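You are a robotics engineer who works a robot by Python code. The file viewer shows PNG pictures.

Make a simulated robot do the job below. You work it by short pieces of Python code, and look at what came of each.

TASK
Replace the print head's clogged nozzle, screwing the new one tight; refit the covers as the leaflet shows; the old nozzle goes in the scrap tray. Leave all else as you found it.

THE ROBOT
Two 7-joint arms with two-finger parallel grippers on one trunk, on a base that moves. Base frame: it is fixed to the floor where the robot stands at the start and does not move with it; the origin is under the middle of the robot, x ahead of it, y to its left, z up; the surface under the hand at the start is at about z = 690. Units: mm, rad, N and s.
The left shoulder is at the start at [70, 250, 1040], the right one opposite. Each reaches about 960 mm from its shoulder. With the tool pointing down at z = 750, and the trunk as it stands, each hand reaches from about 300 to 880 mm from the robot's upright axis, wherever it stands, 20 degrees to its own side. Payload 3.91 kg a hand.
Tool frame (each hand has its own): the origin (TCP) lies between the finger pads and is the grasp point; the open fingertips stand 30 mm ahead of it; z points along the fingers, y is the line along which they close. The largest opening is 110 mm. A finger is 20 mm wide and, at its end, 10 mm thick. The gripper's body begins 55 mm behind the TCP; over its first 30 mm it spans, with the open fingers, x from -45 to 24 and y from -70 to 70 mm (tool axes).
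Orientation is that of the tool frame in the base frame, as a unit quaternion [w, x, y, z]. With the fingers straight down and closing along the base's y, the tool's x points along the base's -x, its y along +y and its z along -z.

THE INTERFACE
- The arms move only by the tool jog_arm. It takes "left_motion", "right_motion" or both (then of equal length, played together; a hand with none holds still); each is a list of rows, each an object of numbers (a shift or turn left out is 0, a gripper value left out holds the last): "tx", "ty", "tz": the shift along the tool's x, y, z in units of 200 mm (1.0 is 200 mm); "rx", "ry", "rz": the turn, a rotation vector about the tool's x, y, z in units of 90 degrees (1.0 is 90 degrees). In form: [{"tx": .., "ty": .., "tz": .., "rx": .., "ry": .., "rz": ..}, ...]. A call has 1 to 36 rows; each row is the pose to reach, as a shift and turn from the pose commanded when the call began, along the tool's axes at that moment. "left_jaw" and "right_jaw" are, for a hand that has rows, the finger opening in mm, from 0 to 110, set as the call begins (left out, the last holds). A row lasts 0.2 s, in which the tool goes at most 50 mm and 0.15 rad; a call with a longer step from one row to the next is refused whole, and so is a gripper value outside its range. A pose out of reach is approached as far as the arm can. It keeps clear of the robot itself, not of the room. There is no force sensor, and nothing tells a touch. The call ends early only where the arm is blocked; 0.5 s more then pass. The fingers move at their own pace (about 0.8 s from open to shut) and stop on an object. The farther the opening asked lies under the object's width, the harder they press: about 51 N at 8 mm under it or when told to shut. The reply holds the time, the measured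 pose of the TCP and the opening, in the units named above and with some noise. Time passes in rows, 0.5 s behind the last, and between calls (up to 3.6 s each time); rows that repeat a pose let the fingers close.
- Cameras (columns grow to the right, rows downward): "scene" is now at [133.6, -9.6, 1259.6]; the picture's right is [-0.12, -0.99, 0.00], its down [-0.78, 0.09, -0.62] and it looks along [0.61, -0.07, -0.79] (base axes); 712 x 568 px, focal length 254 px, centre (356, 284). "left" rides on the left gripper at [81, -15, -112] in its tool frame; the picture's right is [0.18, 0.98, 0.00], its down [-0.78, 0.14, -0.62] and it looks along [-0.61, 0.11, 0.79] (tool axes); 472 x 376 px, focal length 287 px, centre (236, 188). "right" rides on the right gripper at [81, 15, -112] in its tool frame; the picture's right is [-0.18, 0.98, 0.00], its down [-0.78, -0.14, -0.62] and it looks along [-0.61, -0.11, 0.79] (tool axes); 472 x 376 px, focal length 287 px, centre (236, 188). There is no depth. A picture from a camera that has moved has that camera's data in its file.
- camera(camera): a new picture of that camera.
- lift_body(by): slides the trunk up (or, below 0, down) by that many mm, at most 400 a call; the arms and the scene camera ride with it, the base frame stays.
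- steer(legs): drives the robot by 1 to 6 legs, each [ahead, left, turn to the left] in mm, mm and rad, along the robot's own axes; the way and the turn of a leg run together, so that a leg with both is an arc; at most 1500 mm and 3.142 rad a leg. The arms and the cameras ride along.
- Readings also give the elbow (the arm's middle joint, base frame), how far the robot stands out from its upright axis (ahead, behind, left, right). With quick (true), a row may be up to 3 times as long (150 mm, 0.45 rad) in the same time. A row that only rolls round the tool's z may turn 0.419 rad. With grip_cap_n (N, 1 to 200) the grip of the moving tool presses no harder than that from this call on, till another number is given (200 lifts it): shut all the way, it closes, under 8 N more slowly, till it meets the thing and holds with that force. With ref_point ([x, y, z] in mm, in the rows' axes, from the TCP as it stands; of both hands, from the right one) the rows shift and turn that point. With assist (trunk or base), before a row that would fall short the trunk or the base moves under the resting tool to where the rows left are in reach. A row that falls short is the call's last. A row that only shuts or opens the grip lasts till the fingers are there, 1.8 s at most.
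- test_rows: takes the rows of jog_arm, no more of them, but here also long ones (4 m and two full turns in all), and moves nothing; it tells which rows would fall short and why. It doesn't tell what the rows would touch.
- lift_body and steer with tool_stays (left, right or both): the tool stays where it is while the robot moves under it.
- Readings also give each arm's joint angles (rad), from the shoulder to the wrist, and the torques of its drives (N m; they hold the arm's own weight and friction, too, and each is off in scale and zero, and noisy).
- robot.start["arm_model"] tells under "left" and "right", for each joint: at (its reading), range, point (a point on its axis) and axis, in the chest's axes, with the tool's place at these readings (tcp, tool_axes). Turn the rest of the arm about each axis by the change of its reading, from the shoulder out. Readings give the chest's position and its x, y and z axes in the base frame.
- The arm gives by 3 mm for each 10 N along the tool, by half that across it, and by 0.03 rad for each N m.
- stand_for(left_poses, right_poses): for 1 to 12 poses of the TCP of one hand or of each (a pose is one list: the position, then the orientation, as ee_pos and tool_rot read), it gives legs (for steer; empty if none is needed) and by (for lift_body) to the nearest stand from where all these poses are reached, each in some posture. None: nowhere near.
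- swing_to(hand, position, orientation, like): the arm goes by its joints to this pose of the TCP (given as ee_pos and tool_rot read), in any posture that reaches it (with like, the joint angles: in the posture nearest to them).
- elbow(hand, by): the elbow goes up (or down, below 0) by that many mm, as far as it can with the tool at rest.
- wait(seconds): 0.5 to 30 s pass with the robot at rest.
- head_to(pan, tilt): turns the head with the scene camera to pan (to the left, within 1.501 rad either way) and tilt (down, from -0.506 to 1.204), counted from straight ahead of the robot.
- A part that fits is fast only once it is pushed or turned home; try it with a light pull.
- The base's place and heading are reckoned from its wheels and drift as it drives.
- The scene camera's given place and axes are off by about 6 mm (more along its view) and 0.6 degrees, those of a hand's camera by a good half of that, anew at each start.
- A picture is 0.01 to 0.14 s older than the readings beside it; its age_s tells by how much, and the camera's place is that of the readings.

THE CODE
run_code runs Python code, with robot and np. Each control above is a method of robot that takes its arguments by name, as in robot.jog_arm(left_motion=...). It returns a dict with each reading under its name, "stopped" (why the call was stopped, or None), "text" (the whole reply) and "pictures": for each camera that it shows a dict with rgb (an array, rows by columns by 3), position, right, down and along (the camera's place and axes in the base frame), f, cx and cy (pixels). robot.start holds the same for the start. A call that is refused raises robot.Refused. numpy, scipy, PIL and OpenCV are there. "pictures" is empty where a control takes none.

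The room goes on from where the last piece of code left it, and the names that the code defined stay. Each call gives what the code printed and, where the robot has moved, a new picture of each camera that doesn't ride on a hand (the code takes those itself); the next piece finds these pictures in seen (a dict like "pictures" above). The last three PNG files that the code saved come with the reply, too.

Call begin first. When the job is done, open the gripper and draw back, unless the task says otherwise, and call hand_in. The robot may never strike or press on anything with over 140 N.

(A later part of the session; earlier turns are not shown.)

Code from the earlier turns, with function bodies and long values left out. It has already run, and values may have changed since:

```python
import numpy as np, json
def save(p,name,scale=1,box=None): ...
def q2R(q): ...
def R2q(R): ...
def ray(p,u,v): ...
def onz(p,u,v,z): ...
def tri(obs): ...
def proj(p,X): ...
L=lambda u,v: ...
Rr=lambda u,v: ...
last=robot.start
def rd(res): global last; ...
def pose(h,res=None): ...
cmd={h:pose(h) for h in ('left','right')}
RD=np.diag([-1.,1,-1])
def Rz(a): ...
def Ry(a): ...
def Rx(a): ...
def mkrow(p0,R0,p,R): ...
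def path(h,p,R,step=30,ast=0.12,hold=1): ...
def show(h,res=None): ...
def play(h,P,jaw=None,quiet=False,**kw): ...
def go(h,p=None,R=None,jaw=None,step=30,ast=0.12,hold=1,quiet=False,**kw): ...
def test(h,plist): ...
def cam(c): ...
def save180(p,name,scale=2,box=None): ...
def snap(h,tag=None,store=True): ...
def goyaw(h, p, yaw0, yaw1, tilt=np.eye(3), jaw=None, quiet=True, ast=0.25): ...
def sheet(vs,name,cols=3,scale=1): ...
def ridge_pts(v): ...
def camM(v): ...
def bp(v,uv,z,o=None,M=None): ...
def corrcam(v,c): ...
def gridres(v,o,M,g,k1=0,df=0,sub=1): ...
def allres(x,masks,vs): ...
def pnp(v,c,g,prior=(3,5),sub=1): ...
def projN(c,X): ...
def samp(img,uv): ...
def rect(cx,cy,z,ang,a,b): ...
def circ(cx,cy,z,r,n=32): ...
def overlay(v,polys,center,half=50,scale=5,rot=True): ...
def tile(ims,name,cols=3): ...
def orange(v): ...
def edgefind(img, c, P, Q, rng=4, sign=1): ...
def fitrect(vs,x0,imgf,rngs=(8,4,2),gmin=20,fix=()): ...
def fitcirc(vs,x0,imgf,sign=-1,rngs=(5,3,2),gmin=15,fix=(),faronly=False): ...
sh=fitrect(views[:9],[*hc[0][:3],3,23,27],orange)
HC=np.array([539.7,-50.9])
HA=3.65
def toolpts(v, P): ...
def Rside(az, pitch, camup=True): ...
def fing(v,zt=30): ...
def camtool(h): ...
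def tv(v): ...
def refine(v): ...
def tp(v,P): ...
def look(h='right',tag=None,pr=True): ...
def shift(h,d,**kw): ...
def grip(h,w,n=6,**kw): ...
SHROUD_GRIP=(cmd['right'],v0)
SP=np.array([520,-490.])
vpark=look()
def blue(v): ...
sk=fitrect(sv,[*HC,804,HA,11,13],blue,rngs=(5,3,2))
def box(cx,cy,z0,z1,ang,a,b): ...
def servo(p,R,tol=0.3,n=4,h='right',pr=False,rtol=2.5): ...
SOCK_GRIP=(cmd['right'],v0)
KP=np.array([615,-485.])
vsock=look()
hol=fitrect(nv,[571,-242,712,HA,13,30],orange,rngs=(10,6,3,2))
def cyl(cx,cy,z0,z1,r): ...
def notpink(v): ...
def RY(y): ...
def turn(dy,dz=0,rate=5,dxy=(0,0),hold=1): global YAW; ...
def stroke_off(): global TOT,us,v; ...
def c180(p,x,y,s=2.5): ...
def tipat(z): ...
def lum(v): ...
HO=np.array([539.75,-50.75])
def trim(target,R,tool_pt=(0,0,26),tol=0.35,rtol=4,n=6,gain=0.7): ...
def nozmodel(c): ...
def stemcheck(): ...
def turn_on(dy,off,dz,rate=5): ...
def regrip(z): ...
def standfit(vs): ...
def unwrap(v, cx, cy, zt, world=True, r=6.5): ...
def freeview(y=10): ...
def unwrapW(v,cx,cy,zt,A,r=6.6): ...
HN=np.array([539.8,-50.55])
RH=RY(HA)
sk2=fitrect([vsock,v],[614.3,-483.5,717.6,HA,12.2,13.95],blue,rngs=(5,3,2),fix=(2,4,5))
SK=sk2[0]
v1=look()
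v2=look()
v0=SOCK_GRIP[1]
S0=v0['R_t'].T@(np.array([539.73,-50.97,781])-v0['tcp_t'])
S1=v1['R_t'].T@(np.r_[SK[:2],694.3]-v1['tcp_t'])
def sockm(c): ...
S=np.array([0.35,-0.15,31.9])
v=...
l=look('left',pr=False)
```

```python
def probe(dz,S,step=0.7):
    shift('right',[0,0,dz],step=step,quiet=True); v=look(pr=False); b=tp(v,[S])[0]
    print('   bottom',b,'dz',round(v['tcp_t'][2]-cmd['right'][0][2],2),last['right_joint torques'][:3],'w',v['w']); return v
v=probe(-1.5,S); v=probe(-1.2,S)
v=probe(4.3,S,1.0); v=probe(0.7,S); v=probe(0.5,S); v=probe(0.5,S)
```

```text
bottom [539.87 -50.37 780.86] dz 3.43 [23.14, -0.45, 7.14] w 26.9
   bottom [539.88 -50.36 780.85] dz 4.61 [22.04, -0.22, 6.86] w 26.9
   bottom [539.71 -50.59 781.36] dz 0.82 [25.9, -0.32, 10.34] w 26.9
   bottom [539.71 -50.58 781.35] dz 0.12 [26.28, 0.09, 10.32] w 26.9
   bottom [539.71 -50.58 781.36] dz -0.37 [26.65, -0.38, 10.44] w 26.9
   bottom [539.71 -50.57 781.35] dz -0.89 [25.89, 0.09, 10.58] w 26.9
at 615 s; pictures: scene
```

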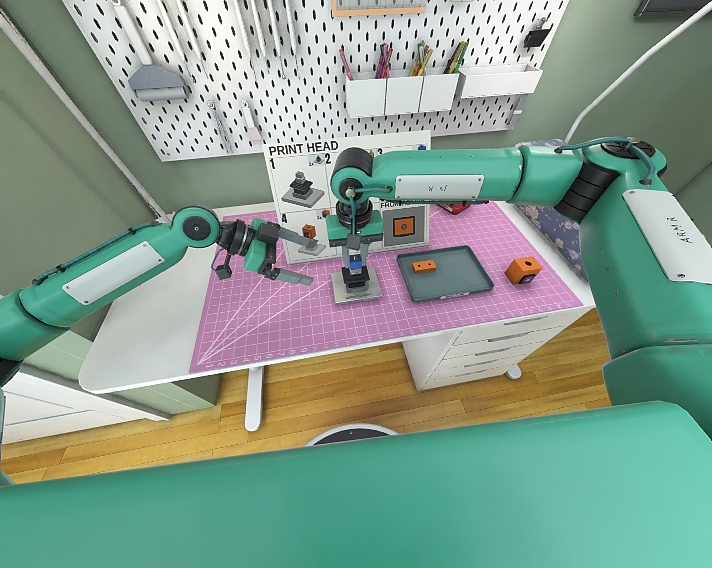

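```python
v=probe(0.5,S); v=probe(0.5,S)
```

```text
bottom [539.73 -50.54 781.36] dz -1.38 [27.91, 0.43, 11.4] w 26.9
   bottom [539.72 -50.54 781.35] dz -1.88 [28.33, 0.64, 11.73] w 26.9
at 617 s; pictures: scene
```

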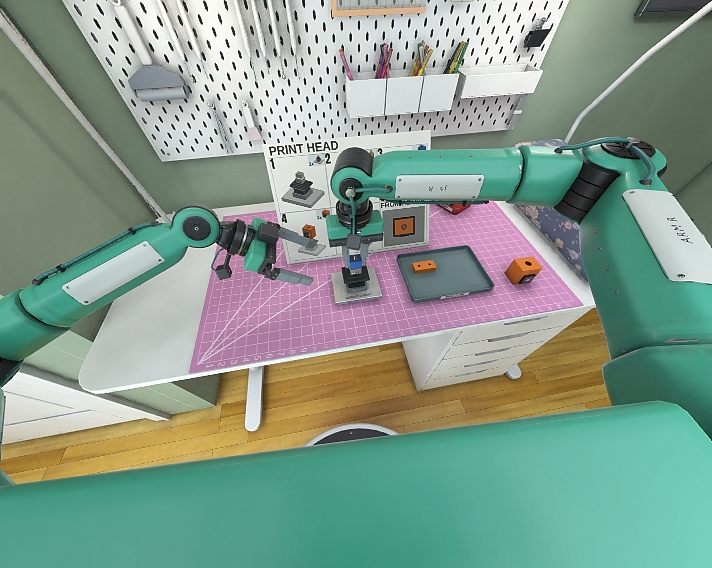

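```python
v=probe(-3.0,S); v=probe(0.9,S)
grip('right',45,n=5,quiet=True)
go('right',[*HN,855],RH,step=8,quiet=True); YAW=HA
fv=[look()]; l=look('left',pr=False)
turn(50,rate=12); fv.append(look())
turn(-100,rate=12); fv.append(look())
turn(-50,rate=12); fv.append(look())
turn(HA-YAW,rate=12)
print('sock now',fitrect(fv,[*HN,804,HA,12,14],blue,rngs=(5,3,2))); print('sock then',sk); print('stand',standfit(fv))
tile([overlay(a,box(*HN,804.3,781,HA,11.8,13.8),np.r_[HC,792],half=40,scale=7) for a in (l,fv[0])],'a.png',2)
go('right',[*HN,880],RH,quiet=True)
go('right',[*SP,880],RH,quiet=True,jaw=80)
go('right',[*SP,800],RH,step=20,quiet=True); v=look()
sh2=fitrect([vpark,v],[519.5,-489.2,749.6,HA,21,26.9],orange,rngs=(5,3,2),fix=(2,4,5)); print(sh2)
overlay(v,box(*sh2[0][:3],694.3,*sh2[0][3:]),np.r_[SP,730],half=70,scale=5).save('b.png')
```

```text
bottom [539.7  -50.61 781.32] dz 1.08 [25.81, 1.92, 8.84] w 26.9
   bottom [539.71 -50.61 781.31] dz 0.18 [25.49, 1.37, 8.6] w 26.9
right true tcp [538.15 -49.61 854.72] true-cmd [-1.65  0.94 -0.28] rot [ 1.33 -1.77  0.36] read-cmd [-2.3   0.45 -1.  ] w 45.5 fit 0.22
yaw 53.6 q7 -2.721 tau [27.04, 0.78, 10.18, -0.43, 0.01, 0.32, 0.21] w 45.5
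right true tcp [539.19 -50.42 854.48] true-cmd [-0.61  0.13 -0.52] rot [ 0.91 -2.7  -3.93] read-cmd [0.   1.05 0.  ] w 45.5 fit 0.26
yaw -46.4 q7 -0.974 tau [26.65, 1.42, 10.04, -1.27, 0.24, 0.32, 0.03] w 45.5
right true tcp [538.94 -49.48 853.88] true-cmd [-0.86  1.07 -1.12] rot [-5.25 -1.88  2.09] read-cmd [-1.4   1.35 -0.8 ] w 45.5 fit 0.26
yaw -96.4 q7 -0.108 tau [26.27, 1.27, 10.14, -0.37, 0.04, 0.22, -0.03] w 45.5
right true tcp [539.67 -49.8  853.82] true-cmd [-0.13  0.75 -1.18] rot [ 0.48  1.59 -0.78] read-cmd [-1.    1.05 -0.9 ] w 45.5 fit 0.24
yaw 3.7 q7 -1.852 tau [27.12, 0.75, 10.1, -0.33, 0.11, 0.38, 0.04] w 45.5
sock now (array([539.79, -50.59, 804.31,   3.69,  12.09,  13.9 ]), np.float64(0.2871718428214262), 120)
sock then (array([539.73, -50.97, 804.25,   4.05,  12.21,  13.96]), np.float64(0.2993972295166926), 150)
stand [ 0.07  0.43 -0.07]
right true tcp [ 517.79 -488.64  797.05] true-cmd [-2.21  1.36 -2.95] rot [ 0.06 -1.6   2.21] read-cmd [-0.6  0.3 -2.4] w 80.1 fit 0.2
(array([ 519.59, -489.31,  749.6 ,    3.64,   21.  ,   26.9 ]), np.float64(0.16158582182267398), 93)
at 640 s; pictures: scene, a.png, b.png
```

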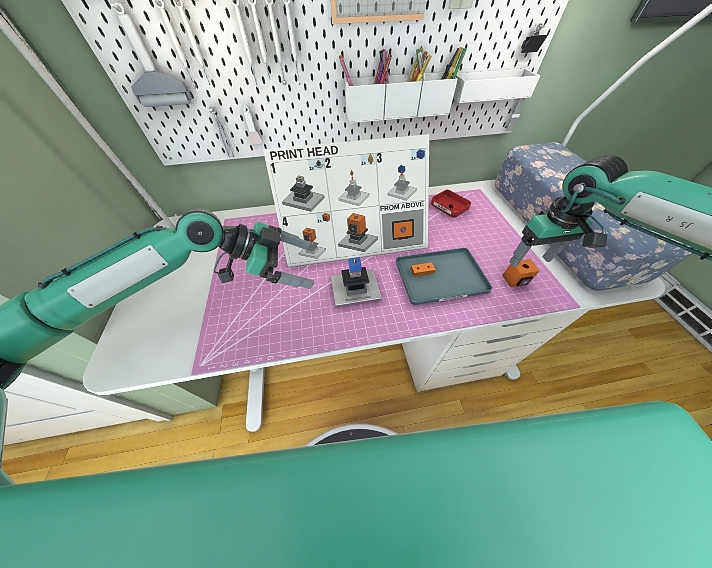

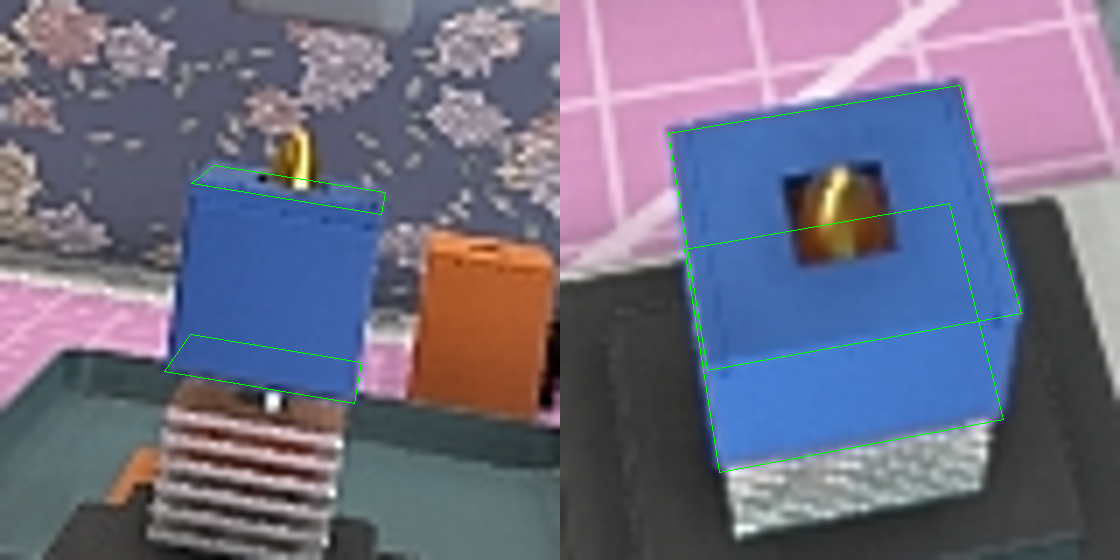

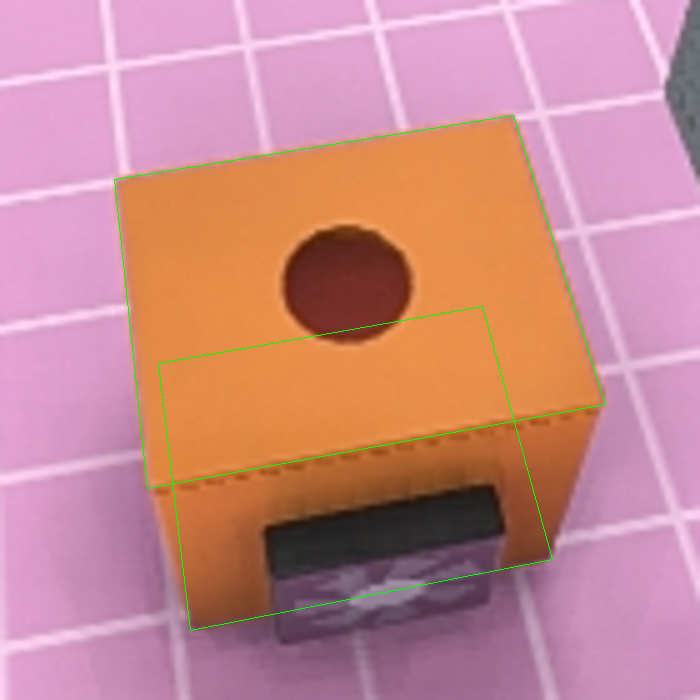

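```python
SH=sh2[0]
go('right',[SH[0]+1.0,SH[1]-0.9,743],RH,step=10,quiet=True)
v=trim([SH[0],SH[1],741.6-20],RH,tool_pt=(0,0,20),tol=0.6,n=3,gain=0.6)
grip('right',0,grip_cap_n=40,n=7); v1=look()
shift('right',[0,0,20],step=5,quiet=True)
go('right',[*SP,890],RH,quiet=True)
go('right',[*HN,890],RH,quiet=True)
go('right',[*HN,868],RH,step=8,quiet=True); v2=look(); l=look('left',pr=False)
v0=SHROUD_GRIP[1]
S0=v0['R_t'].T@(np.array([539.68,-50.92,807.9])-v0['tcp_t']); S1=v1['R_t'].T@(np.r_[SH[:2],749.6]-v1['tcp_t']); print('shroud top in tool: then',S0,'now',S1)
def shm(c): return [rect(c[0],c[1],c[2],0,21,26.9),rect(c[0],c[1],c[2]+55.2,0,21,26.9),circ(c[0],c[1],c[2],7.8)]
tile([overlay(tv(v0),shm(S0),[0,0,12],half=75,scale=5),overlay(tv(v2),shm(S1),[0,0,12],half=75,scale=5)],'a.png')
overlay(l,[tp(v2,P) for P in shm(S1)[:2]]+box(*HN,804.3,781,HA,11.8,13.8),np.r_[HN,805],half=60,scale=6).save('b.png')
```

```text
trim 0 [-1.27  1.62 -0.5 ] [ 0.13 -1.41 -0.  ]
  trim 1 [ 0.41 -0.06  0.32] [ 0.25 -1.54 -0.  ]
right pos [ 521.1 -488.6  743.6] err [-0.25  2.58  0.3 ] rerr(mrad) [6.   0.19 0.34] w 53.3 stop None 
   q [1.403, 1.328, -1.604, 1.78, -1.649, 1.386, -2.747] tau [17.49, 4.5, 10.73, 0.7, 0.12, 0.33, 0.05]
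right true tcp [ 520.28 -489.43  741.46] true-cmd [-1.07  1.75 -1.84] rot [4.11 3.25 3.19] read-cmd [-0.25  2.58  0.3 ] w 53.3 fit 0.27
right true tcp [538.95 -51.03 867.14] true-cmd [-0.85 -0.48 -0.86] rot [0.96 3.46 2.01] read-cmd [-1.3  -1.05 -0.7 ] w 53.3 fit 0.22
shroud top in tool: then [ 0.39 -0.2  -8.18] now [ 0.71  0.2  -8.14]
at 654 s; pictures: scene, a.png, b.png
```

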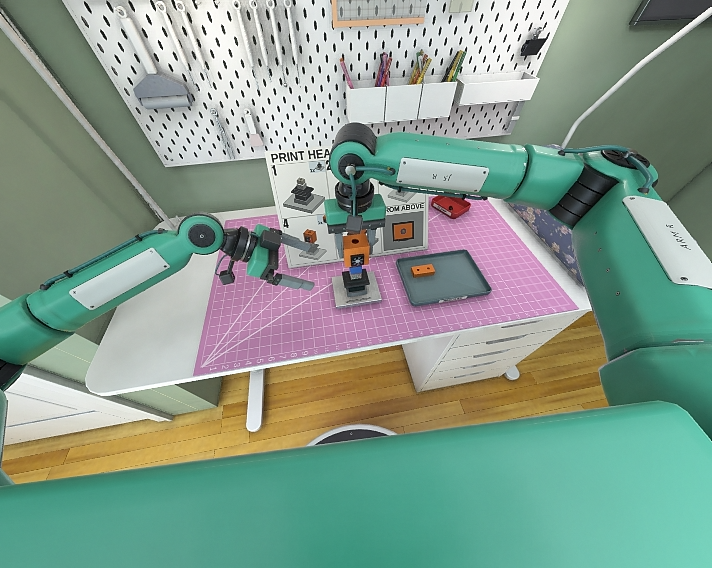

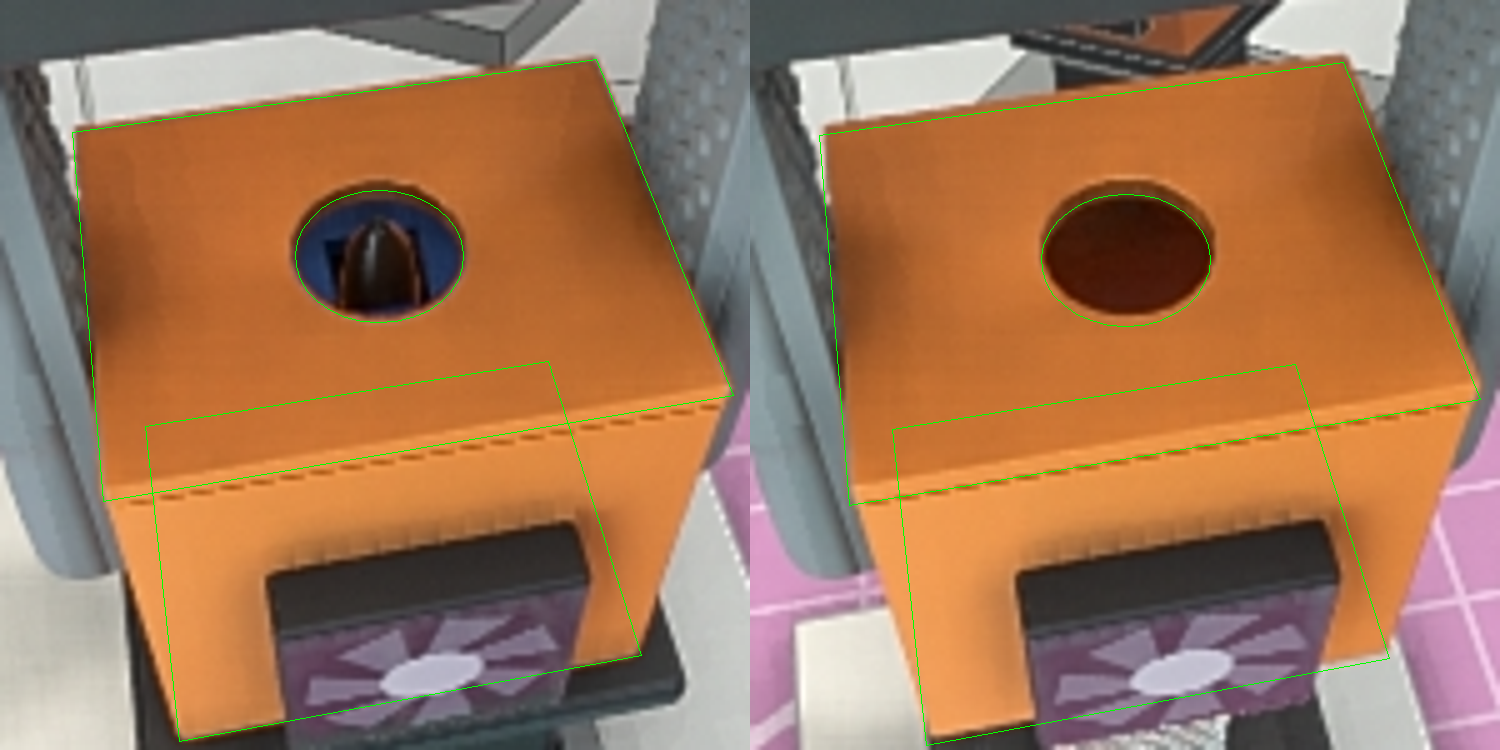

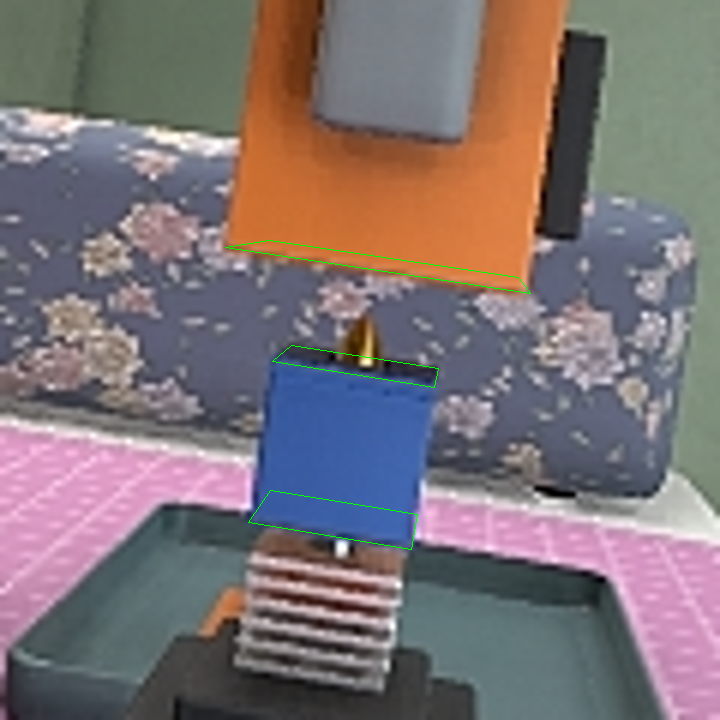

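```python
S=np.array([0.39,-0.2,46.9])
shift('right',[1.0,0.4,-30],step=6,quiet=True); v=look(); print(tp(v,[S]))
e=np.r_[HN,763]-tp(v,[S])[0]
shift('right',e*[0.7,0.7,1],step=5,quiet=True)
v=trim([*HN,762.5],RH,tool_pt=S,tol=0.45,n=3,gain=0.6)
for i in range(9):
    v=probe(-1.5,S,0.8)
    if v['tcp_t'][2]-cmd['right'][0][2]>1.2: break
l=look('left',pr=False)
tile([overlay(a,box(*HN,807.9,752.8,HA,21,26.9),np.r_[HC,780],half=75,scale=5) for a in (l,v)],'a.png',2)
```

```text
right true tcp [540.41 -49.97 837.11] true-cmd [-0.39  0.18 -0.89] rot [1.   3.37 1.97] read-cmd [-0.3   0.15 -1.  ] w 53.3 fit 0.23
[[539.87 -50.15 790.21]]
  trim 0 [0.63 0.17 0.89] [ 1.08  3.01 -0.  ]
  trim 1 [ 0.53 -0.23 -0.07] [-0.6  -4.54 -0.  ]
  trim 2 [-0.66 -0.58 -0.02] [-0.73 -4.46 -0.  ]
  trim 3 [ 0.01 -0.03 -0.04] [-0.21  5.34 -0.  ]
   bottom [539.45 -50.47 761.23] dz -0.63 [27.72, 1.07, 10.38] w 53.3
   bottom [539.2  -50.84 760.25] dz -0.11 [26.8, 1.94, 10.09] w 53.3
   bottom [539.06 -50.23 759.26] dz 0.4 [27.12, 1.1, 10.31] w 53.3
   bottom [539.01 -49.81 757.44] dz 0.08 [26.73, 0.48, 10.13] w 53.3
   bottom [539.21 -50.26 756.9 ] dz 1.04 [25.59, 0.99, 9.37] w 53.3
   bottom [539.24 -50.22 753.98] dz -0.38 [26.94, 1.52, 9.91] w 53.3
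   bottom [539.25 -50.56 753.03] dz 0.17 [26.92, 1.31, 10.0] w 53.3
   bottom [539.64 -50.57 752.6 ] dz 1.25 [24.0, -0.65, 8.42] w 53.3
at 672 s; pictures: scene, a.png
```

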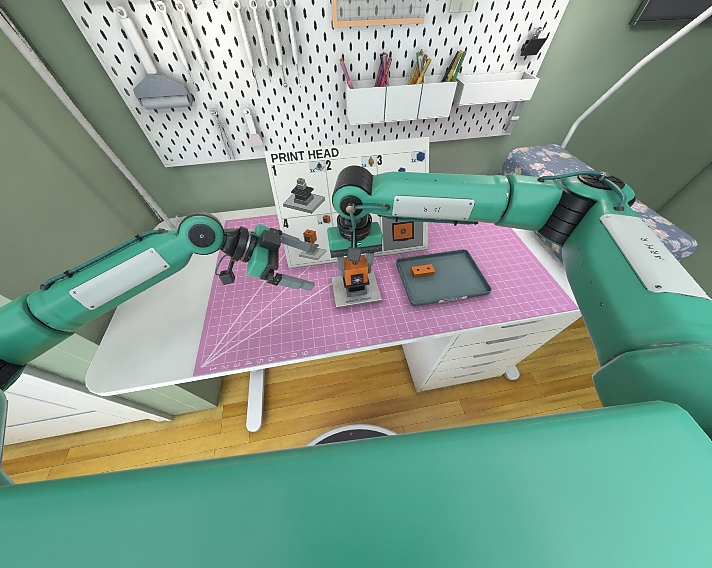

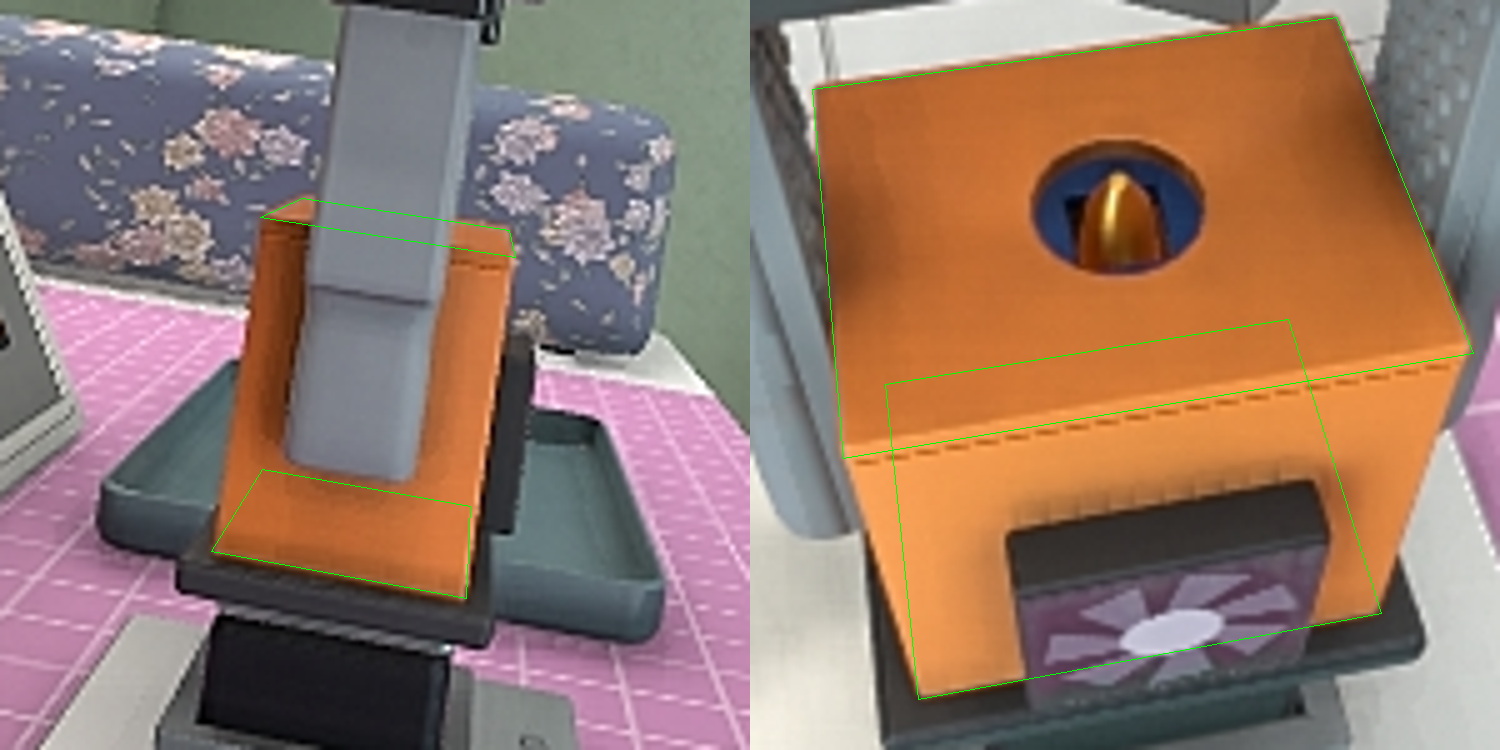

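```python
v=probe(-1.7,S); v=probe(-1.7,S)
v=probe(4.3,S,1.0); v=probe(0.8,S); v=probe(0.6,S); v=probe(0.5,S); v=probe(0.4,S)
```

```text
bottom [539.65 -50.58 752.61] dz 2.95 [24.5, -0.37, 8.98] w 53.3
   bottom [539.64 -50.58 752.6 ] dz 4.64 [21.72, 1.17, 5.9] w 53.3
   bottom [539.65 -50.57 752.61] dz 0.35 [26.93, -0.06, 10.41] w 53.3
   bottom [539.64 -50.57 752.61] dz -0.45 [27.17, -0.32, 10.82] w 53.3
   bottom [539.63 -50.56 752.61] dz -1.04 [28.25, -0.03, 11.57] w 53.3
   bottom [539.64 -50.57 752.6 ] dz -1.55 [29.01, 0.1, 12.2] w 53.3
   bottom [539.63 -50.57 752.62] dz -1.94 [29.53, -0.02, 13.32] w 53.3
at 681 s; pictures: scene
```

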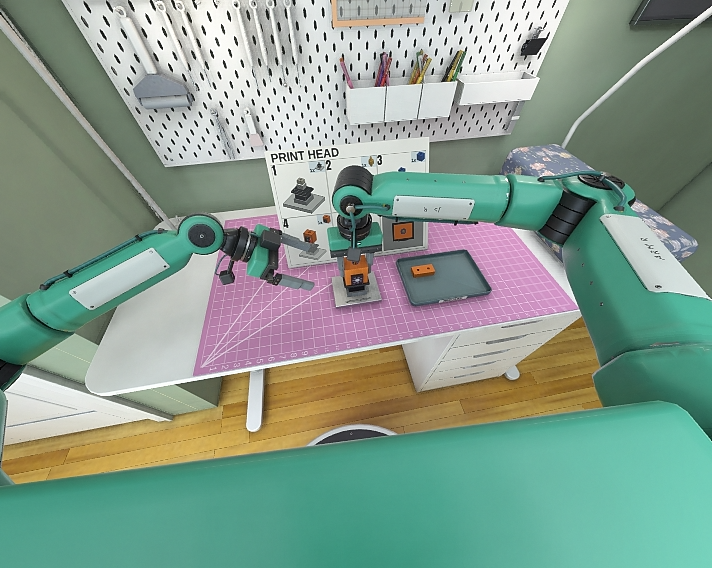

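```python
v=probe(-3.0,S); v=probe(0.9,S)
grip('right',80,n=5,quiet=True)
go('right',[*HN,880],RH,step=10,quiet=True); YAW=HA
fv=[look()]; l=look('left',pr=False)
turn(45,rate=12); fv.append(look())
turn(-100,rate=12); fv.append(look())
turn(-60,rate=12); fv.append(look())
turn(HA-YAW,rate=12)
print('shroud now',fitrect(fv,[*HN,808,HA,21,27],orange,rngs=(5,3,2))); print('then',sh); print('stand',standfit(fv))
tile([overlay(a,[],np.r_[HC,775],half=75,scale=4) for a in (l,fv[0])],'a.png',2)
go('left',[510,160,890],Rside(-86,60,False),quiet=True)
go('left',[480,230,960],Rz(-40)@RD,quiet=True)
go('right',[500,-260,960],RH,jaw=110,quiet=True)
v=look(); save180(v,'b.png')
print('holder now',fitrect([v],hol[0],orange,rngs=(5,3,2),fix=(2,4,5))[0],'then',hol[0])
sc=cam('scene'); save(sc,'c.png',4,(250,120,540,330))
```

```text
bottom [539.64 -50.56 752.6 ] dz 1.04 [26.9, 0.01, 11.02] w 53.3
   bottom [539.63 -50.55 752.6 ] dz 0.15 [27.98, 0.1, 11.98] w 53.3
right true tcp [539.79 -51.01 880.22] true-cmd [-0.01 -0.46  0.22] rot [-0.7   3.04  1.3 ] read-cmd [ 0.6  -0.35  0.2 ] w 80.7 fit 0.22
yaw 48.6 q7 -2.634 tau [26.94, 1.09, 10.46, -0.05, 0.24, 0.37, 0.12] w 80.7
right true tcp [539.38 -50.89 879.27] true-cmd [-0.42 -0.34 -0.73] rot [ 0.43 -2.26 -0.54] read-cmd [ 0.6   0.25 -1.5 ] w 80.7 fit 0.24
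yaw -51.4 q7 -0.881 tau [26.9, 1.63, 10.19, 0.39, 0.03, 0.24, 0.01] w 80.7
right true tcp [538.98 -50.09 879.68] true-cmd [-0.82  0.46 -0.32] rot [-5.72 -1.76  1.41] read-cmd [-0.9  -0.45  0.  ] w 80.7 fit 0.23
yaw -111.4 q7 0.166 tau [26.27, 0.7, 9.66, -0.05, 0.0, 0.26, 0.0] w 80.7
right true tcp [538.98 -50.45 878.88] true-cmd [-0.82  0.1  -1.12] rot [0.5  2.99 0.24] read-cmd [-2.4  -0.55 -0.7 ] w 80.7 fit 0.22
yaw 3.7 q7 -1.848 tau [27.62, 1.07, 10.26, 0.29, 0.22, 0.36, 0.11] w 80.7
shroud now (array([539.81, -50.5 , 808.  ,   3.51,  20.93,  26.88]), np.float64(0.17182548915438894), 135)
then (array([539.68, -50.92, 807.87,   3.65,  20.99,  26.91]), np.float64(0.2210185615407086), 285)
stand [ 0.14  0.47 -0.03]
right true tcp [ 499.78 -259.85  957.81] true-cmd [-0.22  0.15 -2.19] rot [2.85 2.63 0.94] read-cmd [-0.1  0.4 -2. ] w 109.9 fit 0.19
holder now [ 577.53 -244.16  713.66    3.57   14.05   30.04] then [ 577.15 -243.77  713.66    3.6    14.05   30.04]
at 704 s; pictures: scene, a.png, b.png, c.png
```

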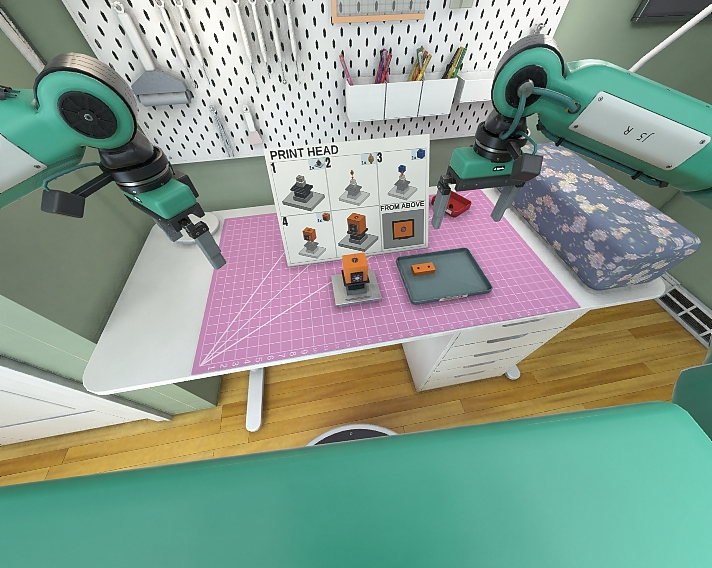

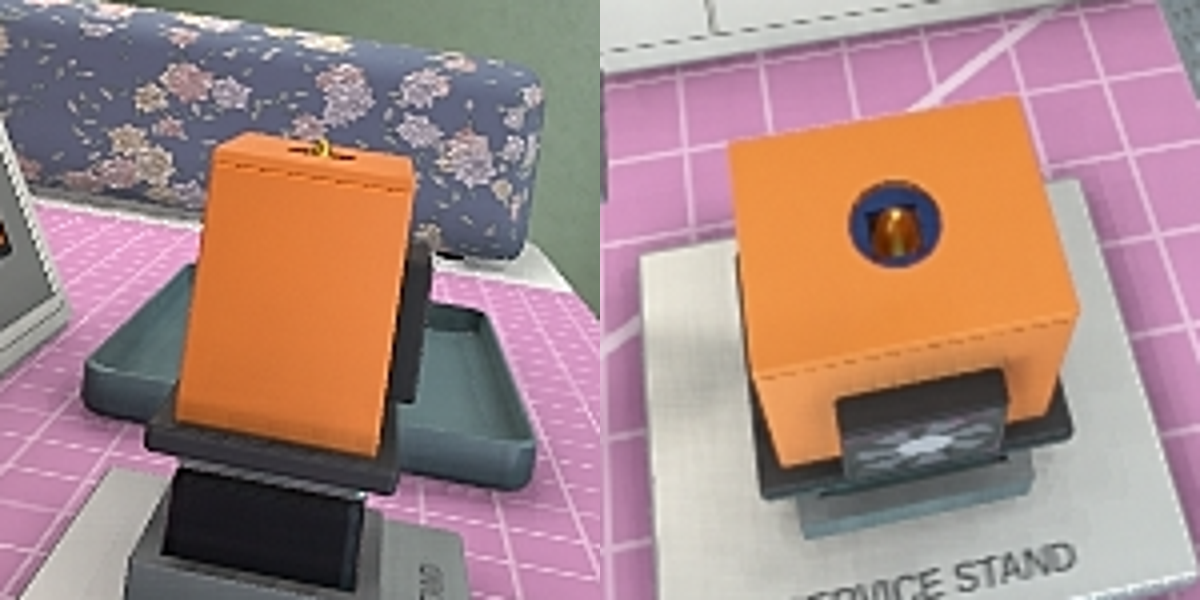

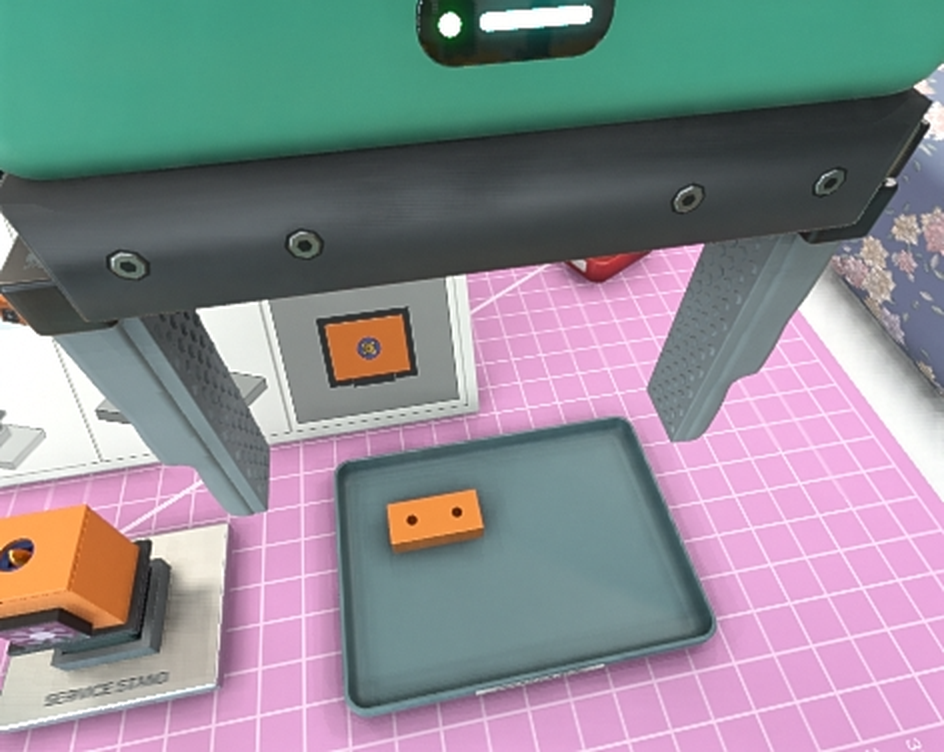

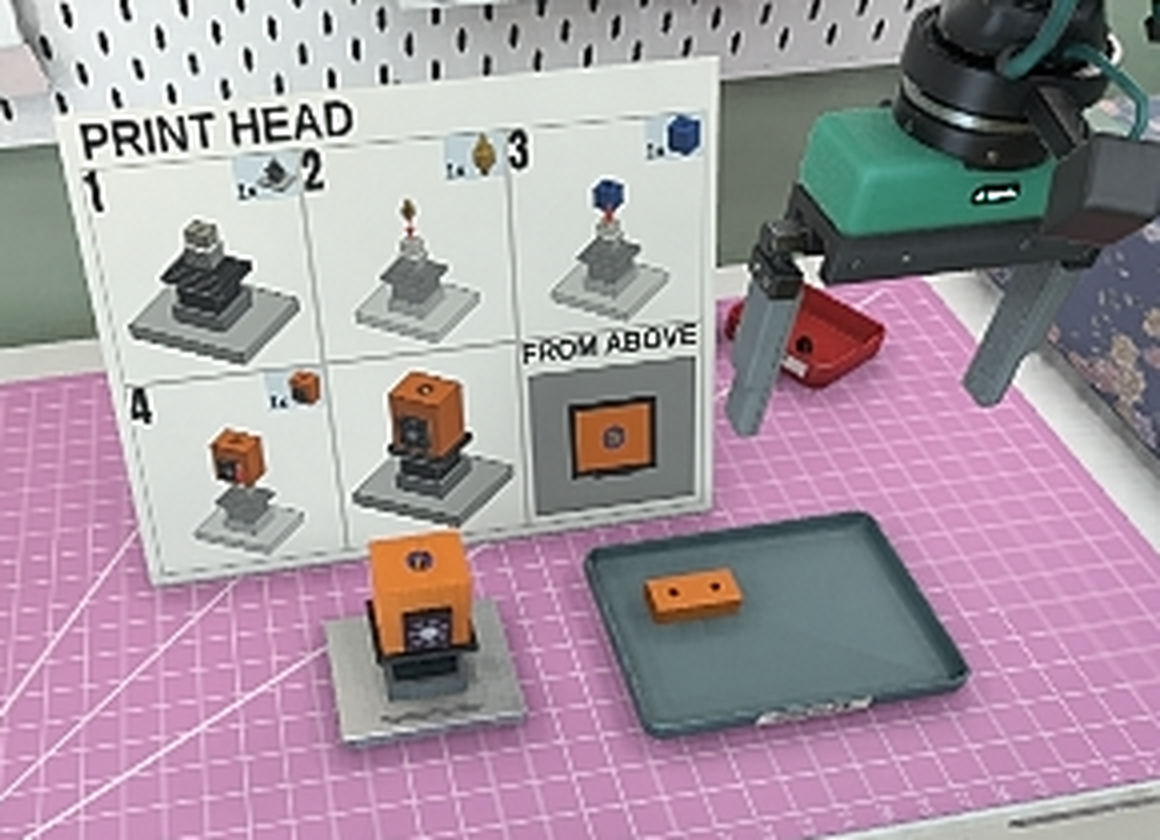

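Request:
hand_in()

```text
Handed in.
```

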